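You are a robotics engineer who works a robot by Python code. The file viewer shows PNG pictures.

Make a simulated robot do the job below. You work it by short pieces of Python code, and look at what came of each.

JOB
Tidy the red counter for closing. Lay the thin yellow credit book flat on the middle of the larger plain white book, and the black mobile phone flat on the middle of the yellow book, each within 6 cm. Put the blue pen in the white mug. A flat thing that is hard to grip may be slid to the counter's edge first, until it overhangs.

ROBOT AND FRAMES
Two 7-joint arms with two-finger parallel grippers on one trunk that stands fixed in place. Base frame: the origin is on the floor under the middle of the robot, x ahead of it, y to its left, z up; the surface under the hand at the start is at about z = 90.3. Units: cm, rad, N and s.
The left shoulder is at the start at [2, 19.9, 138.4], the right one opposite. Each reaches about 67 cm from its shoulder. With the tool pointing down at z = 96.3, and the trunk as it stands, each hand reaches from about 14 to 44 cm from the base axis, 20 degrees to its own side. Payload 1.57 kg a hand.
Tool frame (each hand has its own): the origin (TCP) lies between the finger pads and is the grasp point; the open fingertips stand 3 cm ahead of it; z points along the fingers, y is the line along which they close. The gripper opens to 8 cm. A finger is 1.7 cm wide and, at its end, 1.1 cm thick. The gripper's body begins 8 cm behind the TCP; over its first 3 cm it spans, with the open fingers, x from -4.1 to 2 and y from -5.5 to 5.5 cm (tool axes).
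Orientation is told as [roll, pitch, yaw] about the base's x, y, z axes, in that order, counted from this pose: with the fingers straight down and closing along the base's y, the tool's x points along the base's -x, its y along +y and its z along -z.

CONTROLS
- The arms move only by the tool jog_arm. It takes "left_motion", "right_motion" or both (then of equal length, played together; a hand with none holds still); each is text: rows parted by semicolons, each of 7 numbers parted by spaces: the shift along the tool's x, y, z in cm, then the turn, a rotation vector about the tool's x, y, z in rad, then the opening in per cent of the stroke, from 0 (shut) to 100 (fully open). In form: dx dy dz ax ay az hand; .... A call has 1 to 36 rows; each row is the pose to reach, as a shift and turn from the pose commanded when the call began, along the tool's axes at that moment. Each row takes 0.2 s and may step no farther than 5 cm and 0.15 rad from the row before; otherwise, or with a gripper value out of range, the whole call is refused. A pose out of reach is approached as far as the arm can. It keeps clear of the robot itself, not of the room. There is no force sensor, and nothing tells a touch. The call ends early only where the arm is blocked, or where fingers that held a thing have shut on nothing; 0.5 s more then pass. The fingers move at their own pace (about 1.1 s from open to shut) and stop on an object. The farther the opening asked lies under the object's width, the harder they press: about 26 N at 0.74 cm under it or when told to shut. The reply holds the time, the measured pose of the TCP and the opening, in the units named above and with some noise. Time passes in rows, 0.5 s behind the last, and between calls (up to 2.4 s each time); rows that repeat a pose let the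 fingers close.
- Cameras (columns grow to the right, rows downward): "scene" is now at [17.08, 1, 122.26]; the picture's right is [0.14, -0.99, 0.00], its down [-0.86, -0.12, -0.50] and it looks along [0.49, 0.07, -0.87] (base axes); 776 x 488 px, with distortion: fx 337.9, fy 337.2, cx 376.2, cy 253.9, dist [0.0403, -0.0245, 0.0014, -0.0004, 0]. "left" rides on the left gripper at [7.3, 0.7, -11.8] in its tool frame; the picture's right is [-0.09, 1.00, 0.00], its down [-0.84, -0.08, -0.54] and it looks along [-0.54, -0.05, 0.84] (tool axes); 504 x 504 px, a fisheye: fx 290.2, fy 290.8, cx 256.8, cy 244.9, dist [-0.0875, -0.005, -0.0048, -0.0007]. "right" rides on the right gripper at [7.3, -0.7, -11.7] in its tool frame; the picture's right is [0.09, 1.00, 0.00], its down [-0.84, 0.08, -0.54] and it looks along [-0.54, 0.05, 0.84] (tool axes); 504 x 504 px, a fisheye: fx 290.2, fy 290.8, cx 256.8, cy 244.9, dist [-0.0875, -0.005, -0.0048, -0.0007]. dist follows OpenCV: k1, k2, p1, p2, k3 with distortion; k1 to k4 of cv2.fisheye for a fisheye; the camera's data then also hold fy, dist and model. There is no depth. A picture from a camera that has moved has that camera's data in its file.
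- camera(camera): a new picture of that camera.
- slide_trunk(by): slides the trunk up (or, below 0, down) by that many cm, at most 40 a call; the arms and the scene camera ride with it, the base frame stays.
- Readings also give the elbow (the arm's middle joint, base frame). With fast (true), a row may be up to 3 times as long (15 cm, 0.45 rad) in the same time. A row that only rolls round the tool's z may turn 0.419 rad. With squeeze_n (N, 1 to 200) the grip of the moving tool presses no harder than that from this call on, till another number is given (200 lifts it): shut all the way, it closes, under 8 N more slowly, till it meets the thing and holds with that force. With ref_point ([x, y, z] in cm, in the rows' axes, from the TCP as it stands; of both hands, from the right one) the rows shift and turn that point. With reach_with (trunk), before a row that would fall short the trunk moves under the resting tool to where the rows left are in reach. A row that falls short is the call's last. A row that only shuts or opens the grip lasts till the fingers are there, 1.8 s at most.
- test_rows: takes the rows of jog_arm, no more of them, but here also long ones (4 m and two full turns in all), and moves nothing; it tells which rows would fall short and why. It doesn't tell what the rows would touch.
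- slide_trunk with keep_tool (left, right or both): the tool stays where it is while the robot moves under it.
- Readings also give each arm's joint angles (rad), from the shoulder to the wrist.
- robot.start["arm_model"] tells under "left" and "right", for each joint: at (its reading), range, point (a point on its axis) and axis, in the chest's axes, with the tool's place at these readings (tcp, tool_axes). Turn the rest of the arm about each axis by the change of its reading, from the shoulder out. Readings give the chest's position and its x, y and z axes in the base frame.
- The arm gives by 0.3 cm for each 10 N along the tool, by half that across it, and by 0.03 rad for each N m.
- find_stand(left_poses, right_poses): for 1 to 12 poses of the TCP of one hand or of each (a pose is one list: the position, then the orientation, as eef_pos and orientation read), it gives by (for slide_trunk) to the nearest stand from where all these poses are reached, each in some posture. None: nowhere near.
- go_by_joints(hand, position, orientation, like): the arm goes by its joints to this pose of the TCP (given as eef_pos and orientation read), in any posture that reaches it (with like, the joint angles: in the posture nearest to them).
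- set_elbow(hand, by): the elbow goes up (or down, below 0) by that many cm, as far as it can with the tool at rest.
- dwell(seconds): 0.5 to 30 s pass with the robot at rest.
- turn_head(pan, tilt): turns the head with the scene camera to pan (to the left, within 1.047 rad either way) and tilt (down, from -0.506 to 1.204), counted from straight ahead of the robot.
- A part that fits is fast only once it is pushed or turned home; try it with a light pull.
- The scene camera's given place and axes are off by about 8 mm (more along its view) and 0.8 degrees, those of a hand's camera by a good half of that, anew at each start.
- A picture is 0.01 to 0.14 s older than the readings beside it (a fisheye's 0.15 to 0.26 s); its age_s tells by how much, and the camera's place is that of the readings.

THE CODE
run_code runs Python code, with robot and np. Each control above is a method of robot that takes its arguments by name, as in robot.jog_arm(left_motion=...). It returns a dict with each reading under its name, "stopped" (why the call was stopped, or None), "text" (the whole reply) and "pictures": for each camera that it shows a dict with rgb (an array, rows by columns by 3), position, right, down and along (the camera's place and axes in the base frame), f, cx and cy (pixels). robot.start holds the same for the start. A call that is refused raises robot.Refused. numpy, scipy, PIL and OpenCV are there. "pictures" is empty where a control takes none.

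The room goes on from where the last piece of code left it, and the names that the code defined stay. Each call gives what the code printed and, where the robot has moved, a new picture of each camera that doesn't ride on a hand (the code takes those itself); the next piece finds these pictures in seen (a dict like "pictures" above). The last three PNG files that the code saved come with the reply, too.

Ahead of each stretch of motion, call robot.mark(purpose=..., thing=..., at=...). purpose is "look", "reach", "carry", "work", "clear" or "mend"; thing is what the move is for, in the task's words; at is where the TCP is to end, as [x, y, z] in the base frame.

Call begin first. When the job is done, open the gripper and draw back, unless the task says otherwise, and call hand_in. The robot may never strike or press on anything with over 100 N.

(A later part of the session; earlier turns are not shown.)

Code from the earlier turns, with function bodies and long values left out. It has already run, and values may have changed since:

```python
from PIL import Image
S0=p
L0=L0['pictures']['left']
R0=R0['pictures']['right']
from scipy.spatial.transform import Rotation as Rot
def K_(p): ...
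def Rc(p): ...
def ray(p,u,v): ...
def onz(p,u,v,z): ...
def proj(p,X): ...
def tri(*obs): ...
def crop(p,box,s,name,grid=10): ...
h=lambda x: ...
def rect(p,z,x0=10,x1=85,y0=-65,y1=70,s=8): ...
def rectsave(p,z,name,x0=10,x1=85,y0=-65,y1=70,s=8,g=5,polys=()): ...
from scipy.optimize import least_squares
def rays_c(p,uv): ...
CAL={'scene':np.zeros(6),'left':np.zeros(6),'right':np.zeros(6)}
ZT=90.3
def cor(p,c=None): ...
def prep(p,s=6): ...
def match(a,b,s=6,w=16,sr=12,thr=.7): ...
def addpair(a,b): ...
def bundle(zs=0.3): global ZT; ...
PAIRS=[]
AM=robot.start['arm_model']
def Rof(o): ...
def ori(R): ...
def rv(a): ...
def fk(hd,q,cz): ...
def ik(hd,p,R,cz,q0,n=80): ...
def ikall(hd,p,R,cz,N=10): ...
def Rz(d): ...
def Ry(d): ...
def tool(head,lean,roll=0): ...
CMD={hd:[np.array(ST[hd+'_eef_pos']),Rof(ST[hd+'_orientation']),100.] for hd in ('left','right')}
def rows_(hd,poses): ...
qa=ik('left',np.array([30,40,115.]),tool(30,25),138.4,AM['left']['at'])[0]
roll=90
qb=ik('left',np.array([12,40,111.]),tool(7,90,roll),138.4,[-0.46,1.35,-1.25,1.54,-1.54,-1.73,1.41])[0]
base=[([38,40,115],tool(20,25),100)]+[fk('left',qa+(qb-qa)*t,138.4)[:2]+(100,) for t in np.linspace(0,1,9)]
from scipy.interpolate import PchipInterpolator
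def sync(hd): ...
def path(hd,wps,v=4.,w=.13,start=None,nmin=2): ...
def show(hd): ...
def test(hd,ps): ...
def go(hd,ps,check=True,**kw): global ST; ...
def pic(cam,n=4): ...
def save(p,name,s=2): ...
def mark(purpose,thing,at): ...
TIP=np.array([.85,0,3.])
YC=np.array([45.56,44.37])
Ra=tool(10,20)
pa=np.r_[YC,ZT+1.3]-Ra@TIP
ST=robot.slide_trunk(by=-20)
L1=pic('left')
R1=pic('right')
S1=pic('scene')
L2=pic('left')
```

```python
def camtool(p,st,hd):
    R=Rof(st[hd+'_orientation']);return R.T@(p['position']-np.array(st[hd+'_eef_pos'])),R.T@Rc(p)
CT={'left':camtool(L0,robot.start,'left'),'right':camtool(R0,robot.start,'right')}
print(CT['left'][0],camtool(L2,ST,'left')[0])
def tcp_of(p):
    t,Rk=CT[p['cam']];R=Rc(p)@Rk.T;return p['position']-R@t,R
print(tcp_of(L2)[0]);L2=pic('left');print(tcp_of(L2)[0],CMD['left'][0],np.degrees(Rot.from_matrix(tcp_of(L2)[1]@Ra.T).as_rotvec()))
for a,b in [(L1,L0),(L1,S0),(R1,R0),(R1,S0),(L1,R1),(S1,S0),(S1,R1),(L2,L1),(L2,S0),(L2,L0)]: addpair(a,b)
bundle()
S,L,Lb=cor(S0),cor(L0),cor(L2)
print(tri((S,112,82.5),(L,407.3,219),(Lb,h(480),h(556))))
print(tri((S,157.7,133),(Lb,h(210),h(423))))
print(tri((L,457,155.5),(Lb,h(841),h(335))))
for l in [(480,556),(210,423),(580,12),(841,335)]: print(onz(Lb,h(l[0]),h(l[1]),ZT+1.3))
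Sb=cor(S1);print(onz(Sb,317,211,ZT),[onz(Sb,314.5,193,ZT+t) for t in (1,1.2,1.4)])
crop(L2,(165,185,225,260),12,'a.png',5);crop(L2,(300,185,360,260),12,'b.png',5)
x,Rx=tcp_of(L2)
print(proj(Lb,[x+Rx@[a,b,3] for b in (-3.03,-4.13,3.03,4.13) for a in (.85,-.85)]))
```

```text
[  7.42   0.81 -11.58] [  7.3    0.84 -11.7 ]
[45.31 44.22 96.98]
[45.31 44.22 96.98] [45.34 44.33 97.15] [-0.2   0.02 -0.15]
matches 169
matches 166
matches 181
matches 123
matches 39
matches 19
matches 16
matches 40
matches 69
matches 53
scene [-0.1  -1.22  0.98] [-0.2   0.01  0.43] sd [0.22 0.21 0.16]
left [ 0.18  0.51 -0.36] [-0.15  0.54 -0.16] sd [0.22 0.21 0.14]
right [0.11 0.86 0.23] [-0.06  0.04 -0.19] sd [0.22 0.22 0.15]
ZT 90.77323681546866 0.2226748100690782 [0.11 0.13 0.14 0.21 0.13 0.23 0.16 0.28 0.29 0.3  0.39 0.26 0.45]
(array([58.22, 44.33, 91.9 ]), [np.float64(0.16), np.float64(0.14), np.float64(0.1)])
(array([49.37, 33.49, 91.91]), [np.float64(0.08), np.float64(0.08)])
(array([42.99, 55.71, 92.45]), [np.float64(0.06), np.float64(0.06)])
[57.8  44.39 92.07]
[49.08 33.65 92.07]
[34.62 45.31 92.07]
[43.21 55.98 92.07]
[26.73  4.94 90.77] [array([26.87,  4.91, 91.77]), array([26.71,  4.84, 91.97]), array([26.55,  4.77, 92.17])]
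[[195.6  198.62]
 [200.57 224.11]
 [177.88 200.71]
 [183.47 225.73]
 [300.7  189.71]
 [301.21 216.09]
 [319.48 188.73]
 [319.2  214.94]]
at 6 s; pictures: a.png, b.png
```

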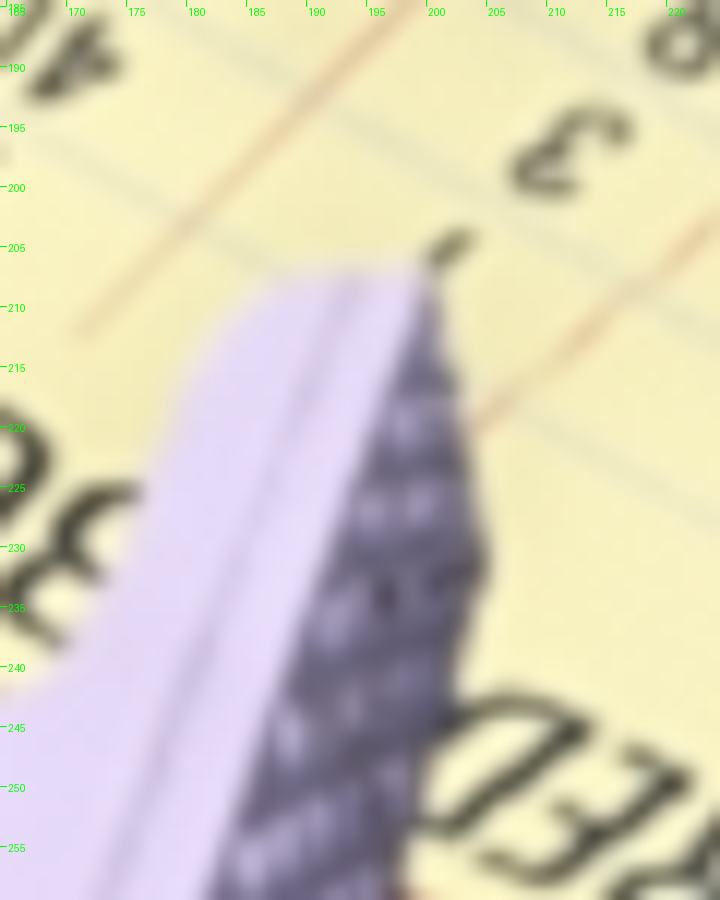

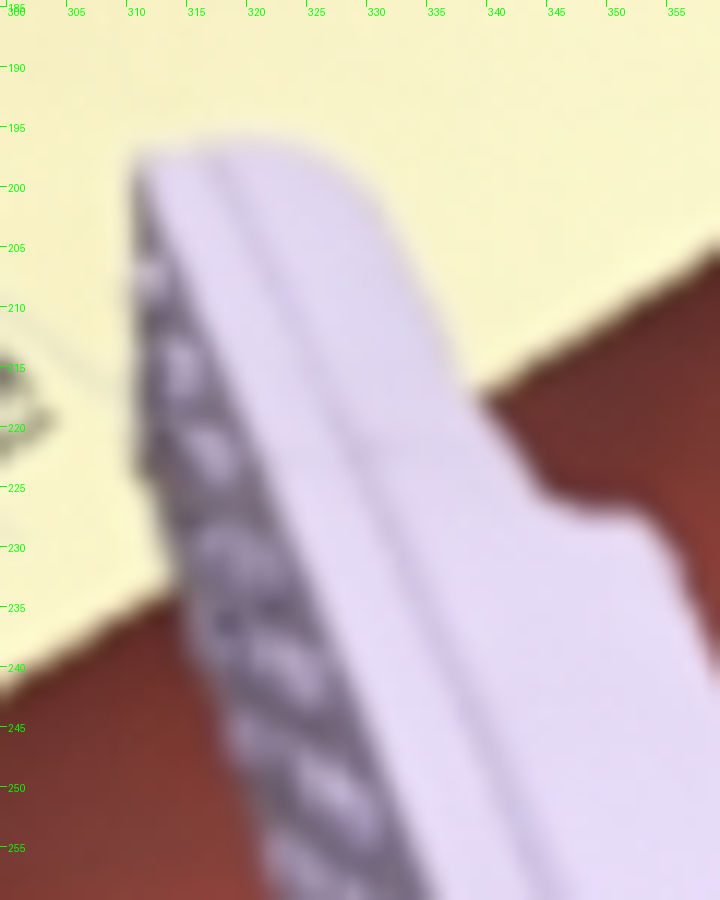

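```python
TIPOBS=[(L0,[[.85,-3.03,3],[-.85,-3.03,3],[.85,3.03,3],[-.85,3.03,3]],[[200,207],[205,232],[310.7,197.3],[311,223.5]]),
        (R0,[[.85,-4,3],[-.85,-4,3],[.85,4,3],[-.85,4,3]],[[188.3,195.8],[188.3,222],[333,208.7],[327.7,233.5]])]
def nomcam(hd):
    s=1 if hd=='left' else -1
    R=np.array([[-.0915*s,.9958,0],[-.8366,-.077*s,-.5422],[-.54,-.0497*s,.8403]]).T;U,_,Vt=np.linalg.svd(R)
    return np.array([7.3,.7*s,-11.75]),U@Vt
CT={k:nomcam(k) for k in ('left','right')}
def cor(p,c=None):
    c=CAL[p['cam']]+p.get('e',0) if c is None else c
    R=Rc(p); U,_,Vt=np.linalg.svd(R); R=U@Vt
    q=dict(p); q['position']=p['position']+R@c[:3]; R2=R@rv(c[3:])
    q['right'],q['down'],q['along']=R2.T; return q
ZP=[90.3,.25]
def bundle():
    global ZT
    names=['scene','left','right'];pics=[]
    for a,b,_,_ in PAIRS:
        for p in (a,b):
            if not any(p is q for q in pics): pics.append(p)
    ix={id(p):19+6*i for i,p in enumerate(pics)}
    def res(x,full=True):
        C={n:x[6*i:6*i+6] for i,n in enumerate(names)}; z=x[18]; r=[]
        cp={id(p):cor(p,C[p['cam']]+x[ix[id(p)]:ix[id(p)]+6]) for p in pics}
        for a,b,ra,rb in PAIRS:
            A=cp[id(a)];B=cp[id(b)]
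            da=ra@Rc(A).T; db=rb@Rc(B).T
            ta=(z-A['position'][2])/da[:,2]; tb=(z-B['position'][2])/db[:,2]
            Pa=A['position']+da*ta[:,None];Pb=B['position']+db*tb[:,None]
            sg=np.sqrt((ta/da[:,2])**2+(tb/db[:,2])**2)/300*0.25+0.02
            r.append(((Pa-Pb)[:,:2]/sg[:,None]).ravel()*min(1,np.sqrt(30/len(ra))))
        for p,X,uv in TIPOBS:
            q=dict(p);q['position']=CT[p['cam']][0];q['right'],q['down'],q['along']=CT[p['cam']][1].T
            r.append((proj(cor(q,C[p['cam']]),X)-uv).ravel()/1.5)
        if not full: return [np.sqrt(np.mean(q**2)) for q in r]
        r+=[C['scene']/np.r_[.5,.5,.9,[.009]*3],C['left']/np.r_[.3,.3,.5,[.006]*3],C['right']/np.r_[.3,.3,.5,[.006]*3],[(z-ZP[0])/ZP[1]],(x[19:].reshape(-1,6)/np.r_[[.12]*3,[.003]*3]).ravel()]
        return np.concatenate(r)
    s=least_squares(res,np.r_[CAL['scene'],CAL['left'],CAL['right'],ZT,np.concatenate([p.get('e',np.zeros(6)) for p in pics])],loss='soft_l1',f_scale=2,x_scale='jac')
    sd=np.sqrt(np.diag(np.linalg.inv(s.jac.T@s.jac)))
    for i,n in enumerate(names): CAL[n]=s.x[6*i:6*i+6]; print(n,CAL[n][:3],np.degrees(CAL[n][3:]),'sd',sd[6*i:6*i+3])
    for p in pics: p['e']=s.x[ix[id(p)]:ix[id(p)]+6];print('   ',p['cam'],p['position'],Rc(p)@p['e'][:3],np.degrees(Rc(p)@p['e'][3:]))
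    ZT=s.x[18]; print('ZT',ZT,sd[18],np.round(res(s.x,False),2))
def tcp_vis(p):
    q=cor(p);t,Rk=CT[p['cam']];c=CAL[p['cam']];t=t+Rk@c[:3];Rk=Rk@rv(c[3:]);R=Rc(q)@Rk.T;return q['position']-R@t,R
bundle()
S,L,Lb=cor(S0),cor(L0),cor(L2)
print(tri((S,112,82.5),(L,407.3,219),(Lb,h(480),h(556))))
print(tri((S,157.7,133),(Lb,h(210),h(423))))
print(tri((L,457,155.5),(Lb,h(841),h(335))))
for l in [(480,556),(210,423),(580,12),(841,335)]: print(onz(Lb,h(l[0]),h(l[1]),ZT+1.3))
Sb=cor(S1);print(onz(Sb,317,211,ZT),[onz(Sb,314.5,193,ZT+t) for t in (1,1.2,1.4)])
print('tcp vis',tcp_vis(L2)[0],CMD['left'][0])
E=np.array([onz(S,h(s[0]),h(s[1]),ZT) for s in [(5,697),(400,702),(800,708),(1200,716),(1540,722)]]+[onz(Sb,u,v,ZT) for u,v in [(5,234),(390,238),(770,243)]]+[onz(L,h(l[0]),h(l[1]),ZT) for l in [(100,266),(300,153),(650,83),(850,100),(940,128)]])
print(np.polyfit(E[:,1],E[:,0],1),E[:,0]+E[:,1]*np.tan(np.radians(7)))
```

```text
scene [ 0.04 -0.3   1.47] [-0.25  0.24  0.74] sd [0.12 0.12 0.17]
left [-0.07 -0.11  0.13] [0.12 0.2  0.18] sd [0.06 0.05 0.15]
right [-0.05 -0.17  0.46] [-0.05 -0.37  0.07] sd [0.06 0.06 0.14]
    scene [ 17.08   1.   122.26] [ 0.   -0.01  0.03] [ 0.03 -0.01 -0.05]
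    left [ 30.8   14.36 138.73] [0.08 0.02 0.04] [ 0.01 -0.07  0.02]
    right [ 29.27 -17.26 137.81] [0.01 0.12 0.05] [ 0.   -0.03 -0.07]
    left [ 30.91  14.37 118.89] [-0.04 -0.01 -0.11] [ 0.01 -0.08 -0.01]
    right [ 29.25 -17.09 117.84] [ 0.02 -0.06 -0.01] [-0.02 -0.03  0.  ]
    scene [ 17.08   1.   102.4 ] [ 0.02  0.02 -0.04] [-0.03  0.03 -0.02]
    left [ 34.4   43.18 105.33] [-0.13 -0.06  0.14] [ 0.01  0.18 -0.02]
ZT 89.81869179857307 0.1452770743760823 [0.11 0.11 0.11 0.12 0.12 0.13 0.17 0.2  0.28 0.21 0.45 0.26 0.46 0.64
 0.45]
(array([58.11, 43.88, 90.97]), [np.float64(0.12), np.float64(0.11), np.float64(0.08)])
(array([49.12, 33.04, 91.02]), [np.float64(0.05), np.float64(0.05)])
(array([42.98, 55.47, 91.57]), [np.float64(0.03), np.float64(0.03)])
[57.77 43.92 91.12]
[48.95 33.13 91.12]
[34.43 45.08 91.12]
[43.25 55.84 91.12]
[26.24  4.67 89.82] [array([26.38,  4.64, 90.82]), array([26.22,  4.57, 91.02]), array([26.06,  4.5 , 91.22])]
tcp vis [45.08 44.25 96.88] [45.34 44.33 97.15]
[-0.11 25.65] [26.12 25.89 25.59 25.39 25.14 25.64 25.48 25.31 25.76 25.5  26.17 26.35
 26.52]
at 6 s; pictures: none, as the robot has not moved
```

```python
mark('look','yellow credit book',CMD['left'][0])
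ST=robot.turn_head(pan=0.92,tilt=0.40);show('left');show('right')
S2=pic('scene');L2b=pic('left');save(S2,'a.png')
for a,b in [(S2,S0),(S2,L1),(S2,L2)]: addpair(a,b)
x,Rx=tcp_vis(L2);uv=proj(cor(S2),[x+Rx@[a,b,3] for b in (-3.03,-4.13,3.03,4.13) for a in (.85,-.85)]);print(uv)
u,v=uv.mean(0).astype(int);crop(S2,(u-110,v-50,u+110,v+60),6,'b.png')
```

```text
left t 7.3 pos [45.24 44.16 96.85] err [-0.1  -0.17 -0.3 ] rot err deg [-0.11 -0.01 -0.13] w 6.06 q [1.316, 1.021, -1.194, 0.986, 1.337, -1.281, 0.112] elbow [16.29, 39.34, 115.71] chest 118.72 stopped None
right t 7.3 pos [ 36.71 -16.38 106.21] err [ 0.   -0.02 -0.02] rot err deg [0. 0. 0.] w 8.0 q [1.511, 0.611, -1.133, 1.595, -1.613, 1.976, -2.175] elbow [23.32, -31.67, 118.57] chest 118.72 stopped None
matches 130
matches 80
matches 65
[[400.06 226.86]
 [407.5  219.99]
 [406.61 228.57]
 [414.04 221.57]
 [367.25 218.28]
 [374.69 212.09]
 [361.84 216.87]
 [369.26 210.78]]
at 7 s; pictures: scene, a.png, b.png
```

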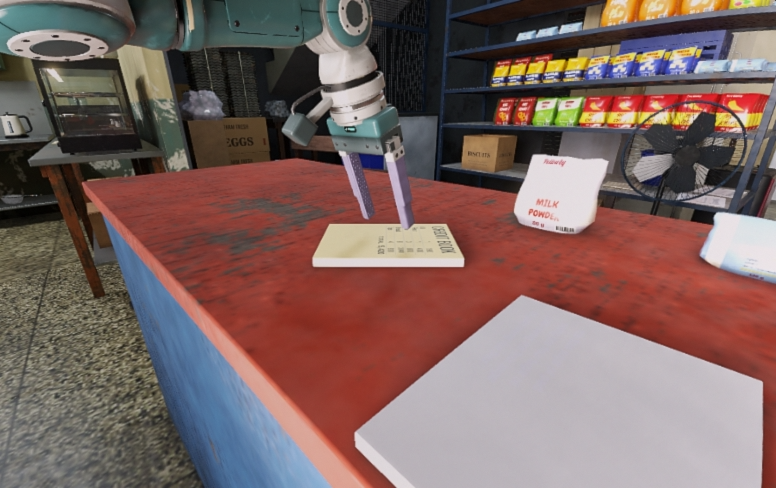

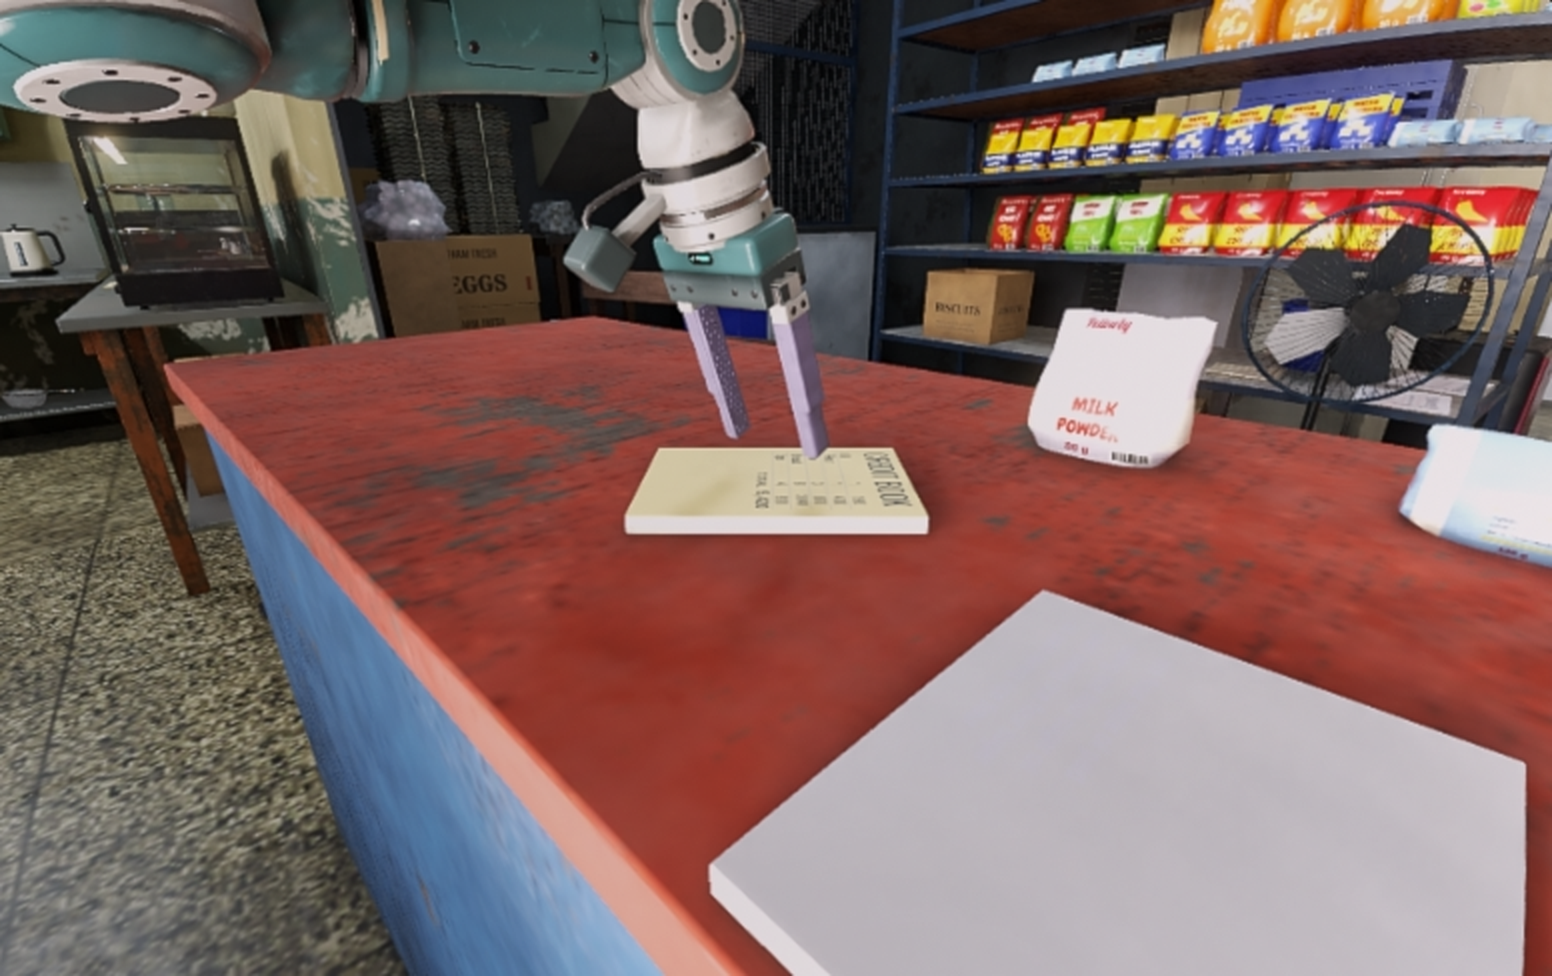

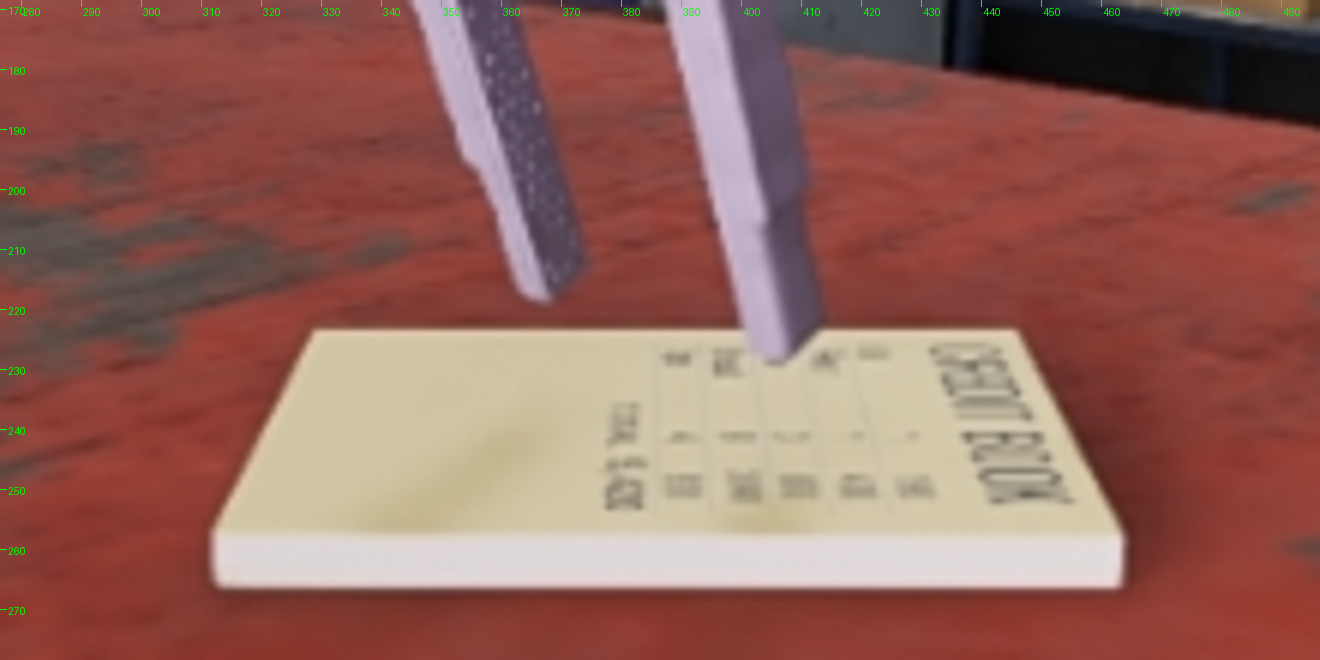

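```python
bundle();Sb=cor(S2);Lb=cor(L2)
for s,l in [((446,223),(480,556)),((463.7,257.3),(210,423)),((311.7,257),(580,12)),((329,223.2),(841,335))]: print(tri((Sb,*s),(Lb,h(l[0]),h(l[1]))))
print('tips',tri((Sb,401,227.5),(Lb,200,207)),tri((Sb,368,218.8),(Lb,310.7,197.3)))
x,Rx=tcp_vis(L2);print(x,x+Rx@TIP,CMD['left'][0]+Ra@TIP)
print(onz(Sb,463.5,266.3,ZT),onz(Sb,312,266.3,ZT))
E=np.array([onz(Sb,h(u),h(v),ZT) for u,v in [(170,365),(300,503),(400,610),(600,825),(735,970)]]);print(E,np.polyfit(E[1:,1],E[1:,0],1))
S,L,R=cor(S0),cor(L0),cor(R0)
for s,l,r in [((443,314),(636,333),(886,415)),((716,317),(450,369),(759,410)),((700,671),(389,135),(778,182)),((329,668),(589,95),(911,221))]:
    print(tri((S,h(s[0]),h(s[1])),(L,h(l[0]),h(l[1])),(R,h(r[0]),h(r[1]))))
```

```text
scene [-0.02 -0.28  1.38] [-0.25  0.3   0.77] sd [0.1  0.1  0.13]
left [-0.06 -0.1   0.08] [0.13 0.18 0.2 ] sd [0.06 0.05 0.13]
right [-0.04 -0.16  0.41] [-0.04 -0.39  0.08] sd [0.06 0.06 0.12]
    scene [ 17.08   1.   122.26] [ 0.05 -0.03  0.03] [ 0.06  0.   -0.03]
    left [ 30.8   14.36 138.73] [0.08 0.04 0.05] [ 0.01 -0.07  0.02]
    right [ 29.27 -17.26 137.81] [0.01 0.14 0.06] [ 0.01 -0.03 -0.07]
    left [ 30.91  14.37 118.89] [-0.05  0.01 -0.11] [ 0.02 -0.09 -0.01]
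    right [ 29.25 -17.09 117.84] [ 0.01 -0.05  0.01] [-0.01 -0.02  0.  ]
    scene [ 17.08   1.   102.4 ] [ 0.07  0.   -0.05] [-0.01  0.04 -0.01]
    left [ 34.4   43.18 105.33] [-0.11 -0.06  0.16] [ 0.01  0.18 -0.01]
    scene [ 16.18   8.14 108.47] [-0.09 -0.03 -0.04] [-0.01 -0.02 -0.06]
ZT 89.87634238839298 0.13194780131788988 [0.11 0.11 0.11 0.12 0.12 0.13 0.17 0.2  0.28 0.2  0.45 0.26 0.47 0.1
 0.18 0.18 0.71 0.51]
(array([58.15, 43.92, 90.99]), [np.float64(0.05), np.float64(0.05)])
(array([49.05, 33.06, 91.1 ]), [np.float64(0.04), np.float64(0.04)])
(array([34.4 , 45.1 , 91.15]), [np.float64(0.02), np.float64(0.02)])
(array([43.29, 55.91, 91.09]), [np.float64(0.0), np.float64(0.0)])
tips (array([45.95, 41.21, 93.64]), [np.float64(0.06), np.float64(0.06)]) (array([45.04, 47.46, 93.52]), [np.float64(0.01), np.float64(0.01)])
[45.1  44.25 96.9 ] [45.31 44.28 93.79] [45.56 44.37 94.04]
[49.17 33.02 89.88] [34.31 45.11 89.88]
[[ 11.72 135.07  89.88]
 [ 19.    64.16  89.88]
 [ 21.03  44.09  89.88]
 [ 22.96  25.41  89.88]
 [ 23.68  18.95  89.88]] [-0.1 25.6]
(array([46.24, 23.8 , 91.07]), [np.float64(0.04), np.float64(0.01), np.float64(0.04)])
(array([48.2 ,  7.35, 91.05]), [np.float64(0.11), np.float64(0.05), np.float64(0.1)])
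(array([26.31,  4.77, 91.1 ]), [np.float64(0.12), np.float64(0.08), np.float64(0.08)])
(array([24.48, 21.21, 91.12]), [np.float64(0.08), np.float64(0.04), np.float64(0.04)])
at 7 s; pictures: none, as the robot has not moved
```

```python
t0=CMD['left'][0]+Ra@TIP+[.9,.15,-3.05]
def dragpose(f,dz=0):
    R=tool(10+45.5*f,20);t=t0+np.r_[(np.array([26.15,41.])-[46.2,44.5])*f,dz];return (t-R@TIP,R,75)
mark('reach','yellow credit book',dragpose(0)[0])
go('left',path('left',[dragpose(0,.9),dragpose(0)],v=1.2))
mark('work','yellow credit book',dragpose(1)[0])
test('left',path('left',[dragpose(f) for f in np.linspace(.1,1,10)],v=1.5))
go('left',path('left',[dragpose(f) for f in (.1,.2)],v=1.3))
L3=pic('left');save(L3,'a.png');Lb=cor(L3)
```

```text
5 rows: every row is in reach
left t 8.5 pos [46.3  44.57 94.65] err [0.06 0.09 0.55] rot err deg [ 0.07 -0.1   0.1 ] w 6.02 q [1.278, 0.944, -1.19, 0.845, 1.335, -1.213, 0.047] elbow [17.61, 37.67, 115.17] chest 118.61 stopped None
16 rows: every row is in reach
5 rows: every row is in reach
left t 9.9 pos [42.67 43.89 94.58] err [0.43 0.14 0.48] rot err deg [ 0.42 -0.88 -0.15] w 6.07 q [1.182, 1.162, -1.196, 1.285, 1.262, -1.213, 0.457] elbow [12.95, 41.16, 115.1] chest 118.72 stopped None
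at 10 s; pictures: scene, a.png
```

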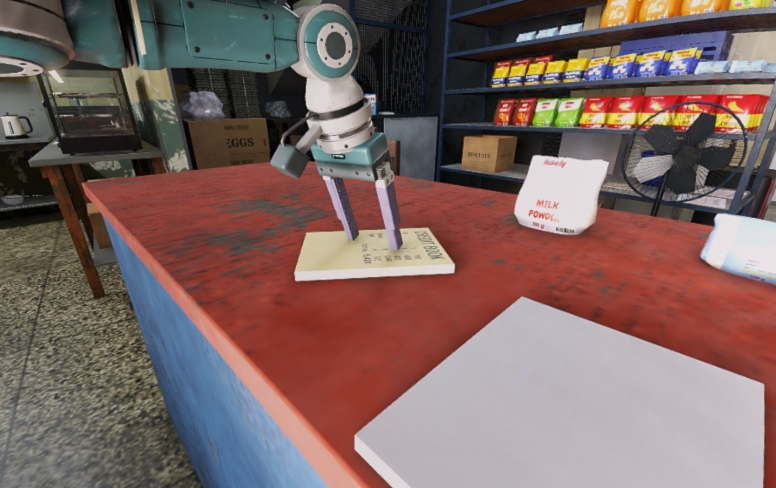

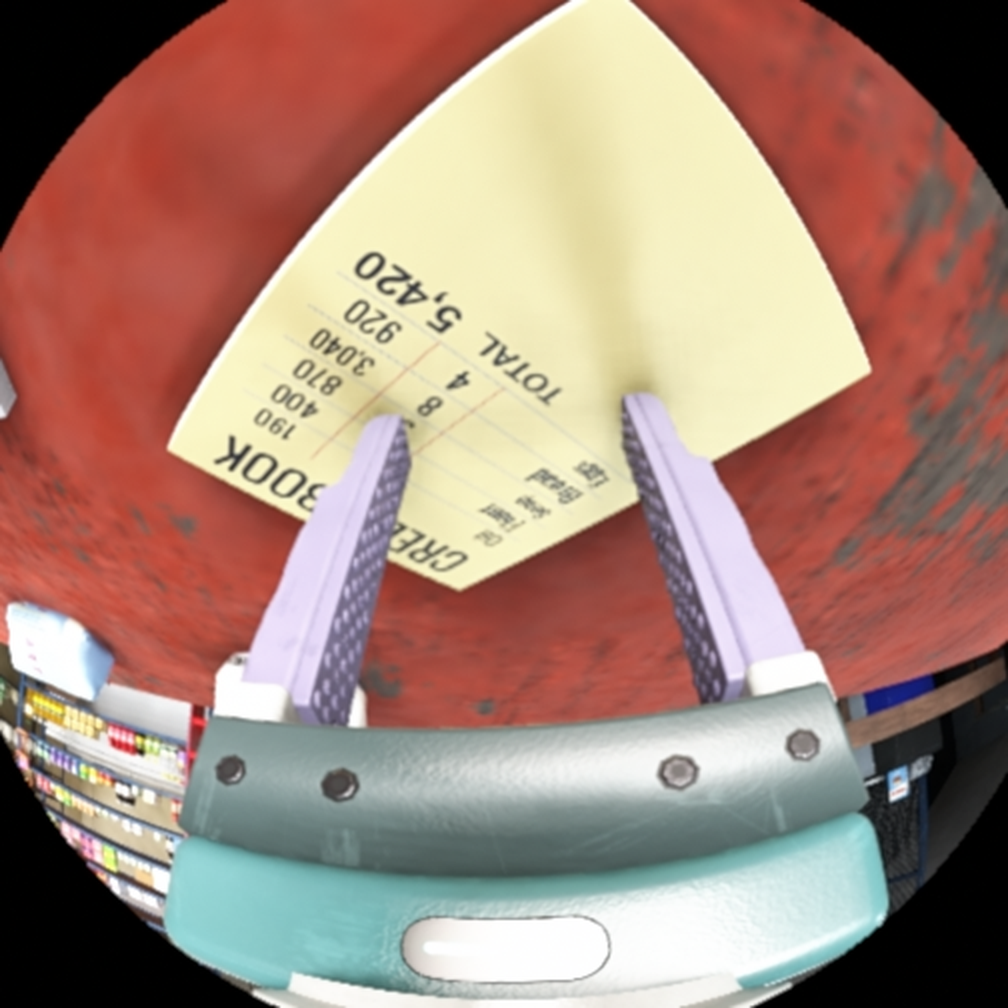

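```python
S3=pic('scene');S3['e']=S2['e'];Sb=cor(S3)
C=np.array([onz(Sb,*s,ZT+1.22) for s in [(426.5,227.5),(454.5,263),(294,271),(305,231.5)]]);print(C,C.mean(0),np.degrees(np.arctan2(*(C[1]-C[2])[1::-1])))
def dragpose(f,dz=0):
    R=tool(10+46*f,20);t=t0+np.r_[(np.array([25.8,41.])-[46.2,44.5])*f,dz];return (t-R@TIP,R,75)
mark('work','yellow credit book',dragpose(1)[0])
go('left',path('left',[dragpose(f,.18) for f in np.linspace(.3,1,8)],v=1.6))
L4=pic('left');S4=pic('scene');S4['e']=S2['e'];save(L4,'a.png');crop(S4,(100,230,380,400),5,'b.png')
```

```text
[[54.32 44.51 91.1 ]
 [47.21 32.91 91.1 ]
 [31.11 43.13 91.1 ]
 [38.56 55.02 91.1 ]] [42.8  43.89 91.1 ] -32.411053277519855
13 rows: every row is in reach
left t 13.0 pos [26.25 40.95 94.56] err [0.32 0.12 0.28] rot err deg [ 0.27 -0.31 -0.23] w 6.03 q [1.133, 1.677, -1.349, 2.213, 1.115, -1.367, 1.595] elbow [2.22, 44.16, 118.79] chest 118.27 stopped None
at 13 s; pictures: scene, a.png, b.png
```

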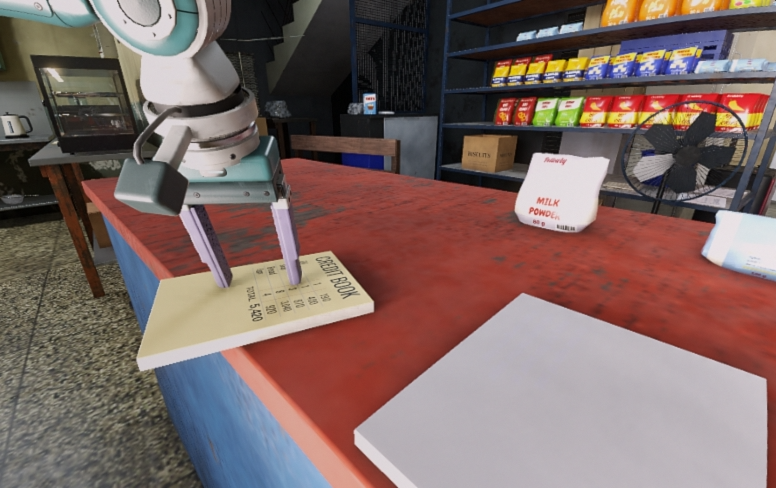

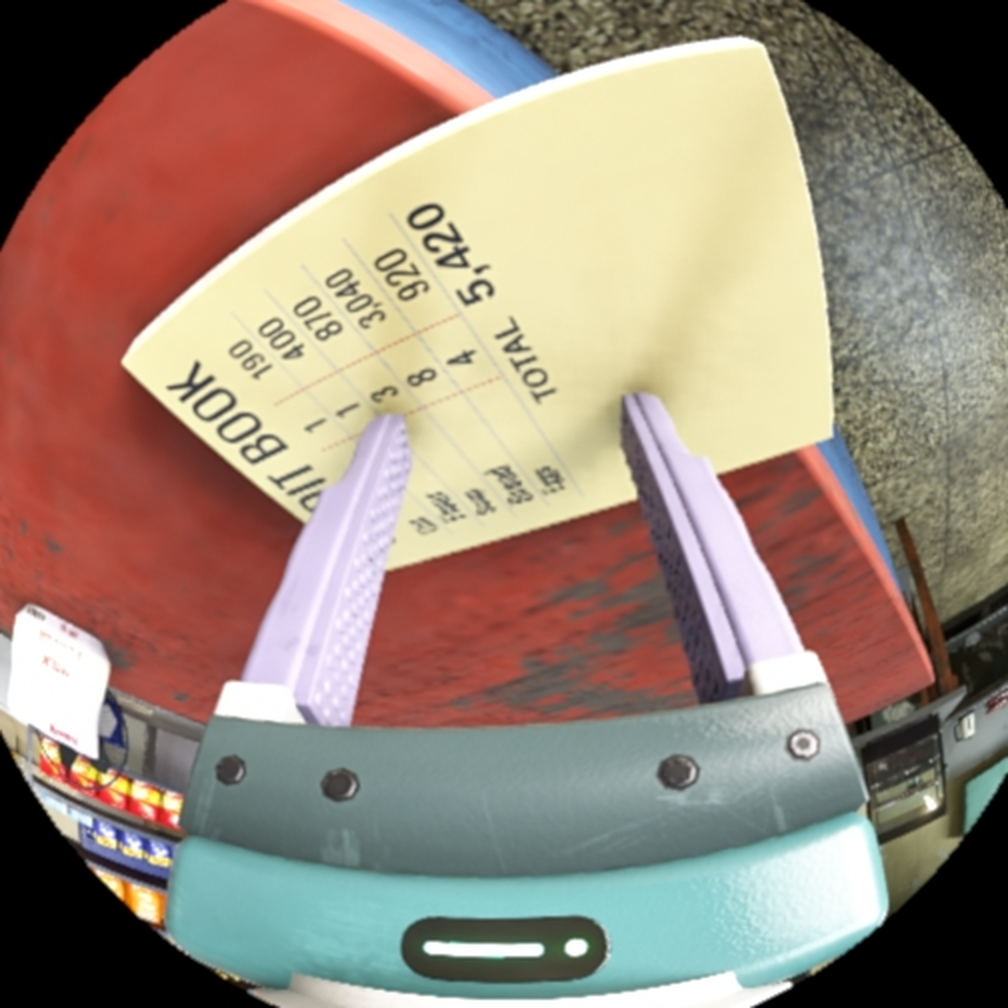

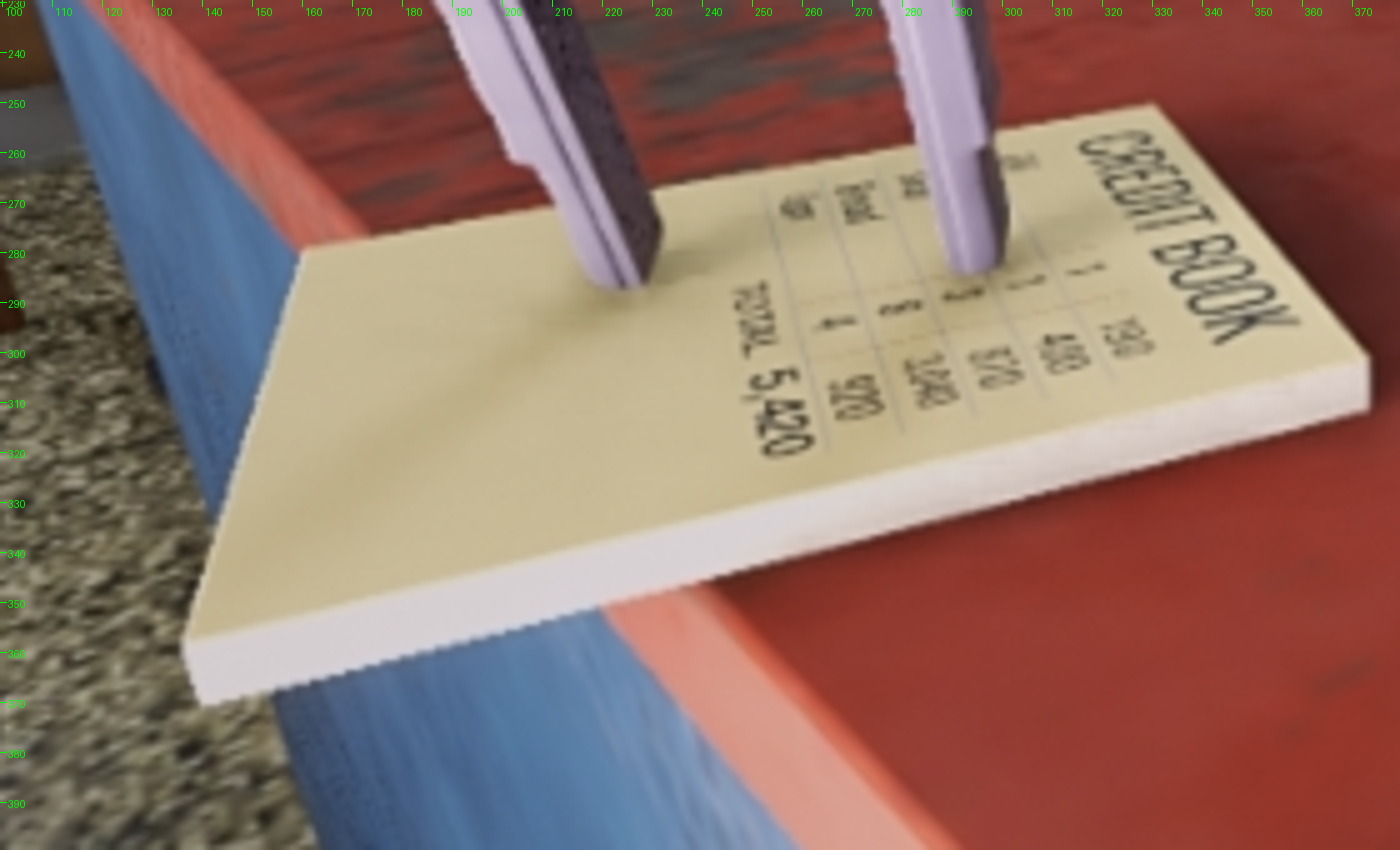

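```python
addpair(S4,S2);addpair(S4,S0);addpair(L4,L1);addpair(L4,S4);addpair(L3,L1);addpair(L3,S2);bundle()
Sb=cor(S4);Lb=cor(L4)
for s,l in [((373.3,300.5),(123,361)),((136,357.5),(764,42)),((160,279),(833,437))]: print(tri((Sb,*s),(Lb,h(l[0]),h(l[1]))))
C=np.array([onz(Sb,*s,ZT+1.22) for s in [(330.5,250),(373.3,300.5),(136,357.5),(160,279)]]);print(C,C.mean(0),np.degrees(np.arctan2(*(C[1]-C[2])[1::-1])))
print('tips',tri((Sb,289.5,284.5),(Lb,200,207)),tri((Sb,228.5,287),(Lb,310.7,197.3)))
x,Rx=tcp_vis(L4);print('vis',x,x+Rx@TIP,'read',tcp_of(L4)[0])
print('edge',onz(Sb,239,346,ZT),onz(Sb,170,276,ZT),onz(Sb,288,398,ZT),onz(Lb,h(465),h(110),ZT),onz(Lb,h(803),h(447),ZT),tri((Sb,239,346),(Lb,h(467),h(109))))
```

```text
matches 124
matches 136
matches 2
matches 64
matches 46
matches 78
scene [-0.03 -0.3   1.36] [-0.24  0.28  0.74] sd [0.09 0.09 0.11]
left [-0.04 -0.12  0.12] [0.1  0.11 0.22] sd [0.05 0.05 0.12]
right [-0.03 -0.16  0.41] [-0.03 -0.4   0.05] sd [0.06 0.06 0.11]
    scene [ 17.08   1.   122.26] [ 0.06 -0.02  0.02] [ 0.05  0.   -0.02]
    left [ 30.8   14.36 138.73] [0.05 0.03 0.07] [ 0.04 -0.06  0.11]
    right [ 29.27 -17.26 137.81] [0.02 0.18 0.05] [ 0.02 -0.03 -0.05]
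    left [ 30.91  14.37 118.89] [-0.07 -0.01 -0.06] [ 0.05 -0.09  0.09]
    right [ 29.25 -17.09 117.84] [ 0.02 -0.01  0.03] [ 0.01 -0.03  0.02]
    scene [ 17.08   1.   102.4 ] [ 0.08  0.01 -0.03] [-0.01  0.03 -0.  ]
    left [ 34.4   43.18 105.33] [-0.16 -0.11  0.23] [0.02 0.2  0.08]
    scene [ 16.18   8.14 108.47] [-0.06 -0.03 -0.04] [ 0.   -0.01 -0.04]
    scene [ 16.25   8.2  108.1 ] [-0.02 -0.01 -0.02] [ 0.    0.01 -0.02]
    left [ 19.58  32.37 103.02] [-0.18 -0.03 -0.13] [ 0.14 -0.13 -0.06]
    left [ 31.93  40.97 102.87] [ 0.21  0.03 -0.05] [-0.02  0.17 -0.27]
ZT 89.94368979535282 0.11728219559779582 [0.11 0.11 0.11 0.12 0.12 0.13 0.17 0.2  0.28 0.2  0.45 0.26 0.46 0.1
 0.18 0.18 0.06 0.09 0.32 0.27 0.17 0.66 0.54]
(array([33.77, 31.59, 91.08]), [np.float64(0.07), np.float64(0.07)])
(array([15.37, 36.  , 91.29]), [np.float64(0.06), np.float64(0.06)])
(array([18.68, 49.49, 91.24]), [np.float64(0.03), np.float64(0.03)])
[[37.17 45.13 91.16]
 [33.79 31.56 91.16]
 [15.41 36.16 91.16]
 [18.71 49.65 91.16]] [26.27 40.63 91.16] -14.055864035323644
tips (array([28.93, 39.5 , 91.24]), [np.float64(0.02), np.float64(0.02)]) (array([23.87, 43.18, 91.11]), [np.float64(0.03), np.float64(0.03)])
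vis [26.16 40.98 94.44] [26.31 41.19 91.33] read [26.32 41.   94.53]
edge [22.02 34.43 89.94] [19.86 52.75 89.94] [22.86 26.75 89.94] [21.92 34.38 89.94] [19.91 51.13 89.94] (array([21.94, 34.38, 89.97]), [np.float64(0.08), np.float64(0.08)])
at 13 s; pictures: none, as the robot has not moved
```

```python
def edge_u(p): return ((np.asarray(p)[...,0]-25.72)+0.111*np.asarray(p)[...,1])/1.006
def handpts(p,R,g):
    w=g*.04;X=[[a,s*b,c] for a in (-.85,.85) for s in (-1,1) for b,c in ((w,3),(w+1.1,3),(w+1.6,0),(w+1.8,-8))]
    X+=[[a,b,c] for a in (-4.1,2) for b in (-5.5,5.5) for c in (-8,-12)]+[[a,b,c] for a in (5,10) for b in (-3,3) for c in (-10,-15)]
    return p+np.array(X)@R.T
def clear(ps,top):
    return np.array([np.min(np.maximum(handpts(*a)[:,2]-top,-edge_u(handpts(*a)))) for a in ps])
bh=-14.;bd=Rz(bh)[:,0];bl=Rz(bh)[:,1]
Rg=tool(bh+2,90,90);pg=np.array([17.04,42.85,90.7])-0.7*bl+0.1*bd
pre=pg-4.8*bd;print(pg,pre,clear([(pg,Rg,50)],90.2))
p0=CMD['left'][0]
cands={'A':[(p0+[-.3,.5,3],tool(54,23,3),75),([22,46,98.5],tool(25,45,30),65),([15.5,46,97],tool(5,70,65),55),(pre+[-.6,.3,2],tool(-7,85,85),50),(pre,Rg,50)],
 'B':[(p0+[0,1,3],tool(56,25,3),75),([24,52,98],tool(50,55,35),65),([18,53,96.5],tool(35,80,70),55),([13,48,93],tool(8,88,87),50),(pre,Rg,50)],
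 'C':[(p0+[-.5,.3,3],tool(50,22,3),75),([20,42,97.5],tool(5,25,-10),65),([14,43,95],tool(-12,45,35),55),([11.7,44,91.5],tool(-12,70,72),50),(pre,Rg,50)]}
PS={}
for k,w in cands.items():
    ps=PS[k]=path('left',w,v=3.5,w=.13);print(k,clear(ps,91.5));test('left',ps+path('left',[(pg,Rg,50)],v=2,start=ps[-1]))
    q=ST['left_joint angles']
    for a in ps[1::2]:
        q,e,m,P=ik('left',a[0],a[1],118.3,q,20);print('    ',q,round(e,3),P[3])
```

```text
[16.97 42.15 90.7 ] [12.31 43.31 90.7 ] [0.93]
A [0.99 2.68 2.95 3.13 3.23 3.26 3.25 3.2  3.11 3.   2.83 2.61 2.38 2.13
 1.92 2.38 2.94 4.01 4.92 5.04 5.7  5.61 5.44]
28 rows: left hand would fall short: row 14, 15, 16, 17, 18, 19, 20, 21, 22, 23, 24, 25, 26, 27, 28 (row 14: the arm would meet the robot's body; short by 0.9 cm and 0.122 rad; another posture of the arm reaches the last pose; with reach_with the robot looks for a place from which the rows are in reach)
     [ 1.13  1.76 -1.26  2.29  1.13 -1.4   1.48] 0.0 [  0.51  43.86 119.89]
     [ 1.06  1.92 -1.28  2.39  1.   -1.22  1.29] 0.0 [ -2.65  43.25 121.73]
     [ 1.02  2.08 -1.37  2.42  0.86 -0.96  1.09] 0.0 [ -5.73  42.03 123.71]
     [ 0.99  2.22 -1.48  2.42  0.69 -0.67  0.91] 0.0 [ -8.16  40.56 125.3 ]
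     [ 1.01  2.32 -1.64  2.41  0.43 -0.43  0.81] 0.0 [-10.28  39.15 125.88]
     [ 1.16  2.43 -1.86  2.37  0.08 -0.23  0.74] 0.0 [-13.34  37.46 124.22]
     [ 1.39  2.56 -2.05  2.28 -0.19  0.02  0.6 ] 0.0 [-16.67  34.9  120.55]
     [ 1.55  2.57 -2.16  2.13 -0.1   0.31  0.14] 0.205 [-16.9   34.75 117.17]
     [ 1.54  2.57 -2.31  1.92  0.27  0.65 -0.48] 0.102 [-17.05  34.55 117.05]
     [ 1.65  2.56 -2.51  1.67  0.31  0.98 -0.81] 0.0 [-16.91  34.33 114.68]
     [ 1.98  2.57 -2.57  1.34  0.05  1.25 -0.83] 0.051 [-14.86  34.11 108.67]
B [0.93 2.64 2.76 2.8  2.77 2.71 2.63 2.53 2.41 2.24 2.06 1.87 1.68 1.49
 1.26 0.95 0.87 1.98 3.22 4.04 4.64 5.07 5.33 5.44]
29 rows: every row is in reach
     [ 1.12  1.74 -1.27  2.29  1.08 -1.42  1.55] 0.0 [  1.    43.9  119.65]
     [ 1.03  1.84 -1.3   2.33  0.84 -1.3   1.45] 0.0 [ -1.01  43.62 120.94]
     [ 0.94  1.95 -1.38  2.33  0.57 -1.12  1.37] 0.0 [ -2.9   43.08 122.51]
     [ 0.86  2.02 -1.49  2.31  0.25 -0.98  1.38] 0.0 [ -3.95  42.58 123.68]
     [ 0.79  2.04 -1.61  2.32 -0.12 -1.    1.45] 0.0 [ -4.08  42.43 124.15]
     [ 0.69  2.01 -1.76  2.3  -0.49 -1.14  1.53] 0.0 [ -3.32  42.67 123.95]
     [ 0.55  1.93 -1.87  2.2  -0.82 -1.33  1.61] 0.0 [ -1.83  43.16 123.1 ]
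     [ 0.36  1.84 -1.94  2.02 -1.08 -1.5   1.71] 0.0 [ -0.33  43.59 121.76]
     [ 0.14  1.69 -1.96  1.82 -1.26 -1.74  1.72] 0.0 [  0.95  43.93 118.58]
     [-0.11  1.52 -1.85  1.59 -1.4  -1.92  1.64] 0.0 [  0.87  43.66 114.7 ]
     [-0.3   1.4  -1.67  1.36 -1.61 -1.95  1.6 ] 0.0 [ -0.17  43.05 112.11]
     [-0.39  1.35 -1.52  1.24 -1.76 -1.93  1.61] 0.0 [ -0.85  42.67 111.06]
C [0.85 2.58 2.72 2.79 2.69 2.63 2.68 2.72 2.7  2.63 2.52 2.57 2.49 2.69
 2.97 3.09 3.3  3.8  4.27 4.59 4.87 5.06 5.22 5.35 5.42 5.44]
31 rows: left hand would fall short: row 15, 16, 17, 18, 19, 20, 21, 22, 23, 24, 25, 26, 27, 28, 29, 30, 31 (row 15: the arm would meet the robot's body; short by 0.8 cm and 0.14 rad; another posture of the arm reaches the last pose; with reach_with the robot looks for a place from which the rows are in reach)
     [ 1.13  1.77 -1.26  2.28  1.17 -1.37  1.42] 0.0 [  0.3   43.84 119.99]
     [ 1.09  1.99 -1.3   2.34  1.23 -1.1   1.09] 0.0 [ -4.24  42.77 122.38]
     [ 1.08  2.2  -1.4   2.32  1.46 -0.81  0.57] 0.0 [ -8.43  40.69 124.45]
     [ 1.11  2.33 -1.51  2.31  1.61 -0.67  0.08] 0.0 [-11.    39.03 124.92]
     [ 1.18  2.42 -1.64  2.29  1.76 -0.6  -0.41] 0.0 [-13.1   37.67 124.24]
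     [ 1.31  2.49 -1.77  2.24  1.91 -0.6  -0.93] 0.0 [-15.08  36.36 122.33]
     [ 1.46  2.57 -1.88  2.16  2.05 -0.67 -1.43] 0.004 [-16.68  35.01 119.64]
     [ 1.53  2.57 -1.99  2.05  2.27 -0.7  -1.99] 0.078 [-16.79  34.93 118.01]
     [ 1.6   2.57 -2.11  1.92  2.5  -0.75 -2.54] 0.119 [-16.78  34.81 116.33]
     [ 1.71  2.57 -2.22  1.76  2.69 -0.86 -3.  ] 0.141 [-16.5   34.67 113.99]
     [ 2.02  2.57 -2.17  1.62  2.48 -1.1  -3.  ] 0.361 [-14.33  34.73 108.69]
     [ 2.31  2.57 -2.03  1.57  2.28 -1.33 -3.  ] 0.629 [-11.04  34.89 104.73]
     [ 2.51  2.57 -1.88  1.59  2.14 -1.49 -3.  ] 0.818 [ -8.45  35.01 102.76]
at 13 s; pictures: scene
```

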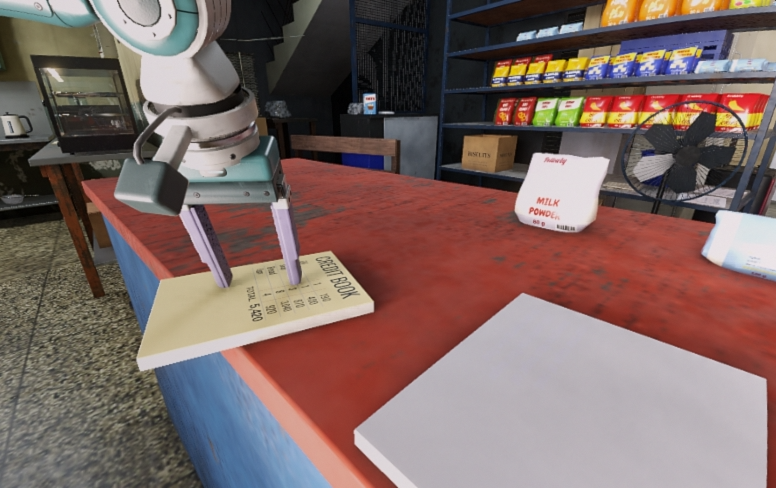

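```python
def bookclear(ps,c=(26.27,40.63),hd=-14):
    out=[]
    for a in ps:
        X=(handpts(*a)-np.r_[c,90.8])@Rz(hd);out.append(np.linalg.norm(np.maximum(np.abs(X)-[9.55,7,.7],0),axis=1).min())
    return np.array(out)
Rg=tool(-8,90,90);pre=pg-4.8*Rg[:,2]
w=[(p0+[0,1,3.2],tool(56,25,3),75),([24,52,98.7],tool(50,55,35),65),([17.5,53,97.6],tool(35,80,70),55),([12.6,47.5,93.5],tool(10,88,87),50),(pre,Rg,50)]
ps=path('left',w,v=3.5,w=.135);print(clear(ps,90.3),bookclear(ps))
Rp=tool(12.6,90,90)
ok=test('left',ps+[(pg,Rg,50),(pg+[0,0,3.5],Rg,15),([20,12,94.5],Rp,15),([20.3,11.8,92],Rp,15),([20.3,11.8,92],Rp,50),([16,11.3,92],Rp,50),([24,12.8,93.2],tool(6.6,80,90),0)])
if ok:
    mark('reach','yellow credit book',pg);go('left',ps)
    L5=pic('left');S5=pic('scene');S5['e']=S4['e'];save(L5,'a.png');crop(S5,(0,230,380,420),4,'b.png')
```

```text
[2.18 4.08 4.38 4.52 4.57 4.55 4.48 4.37 4.24 4.09 3.95 3.82 3.69 3.54
 3.26 2.6  2.97 4.2  4.86 5.24 5.48 5.58] [0.98 2.88 3.18 3.32 3.37 3.45 3.99 4.45 4.4  4.09 3.81 3.58 3.38 3.3
 3.08 2.67 1.79 2.23 2.26 1.99 1.96 1.96]
29 rows: every row is in reach
22 rows: every row is in reach
left t 18.1 pos [12.24 42.8  90.51] err [ 0.03 -0.01 -0.19] rot err deg [-0.2  -0.22  0.25] w 4.16 q [0.0, 1.333, -2.035, 1.335, -1.606, -2.023, 1.532] elbow [0.48, 42.76, 110.2] chest 118.41 stopped None
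at 18 s; pictures: scene, a.png, b.png
```

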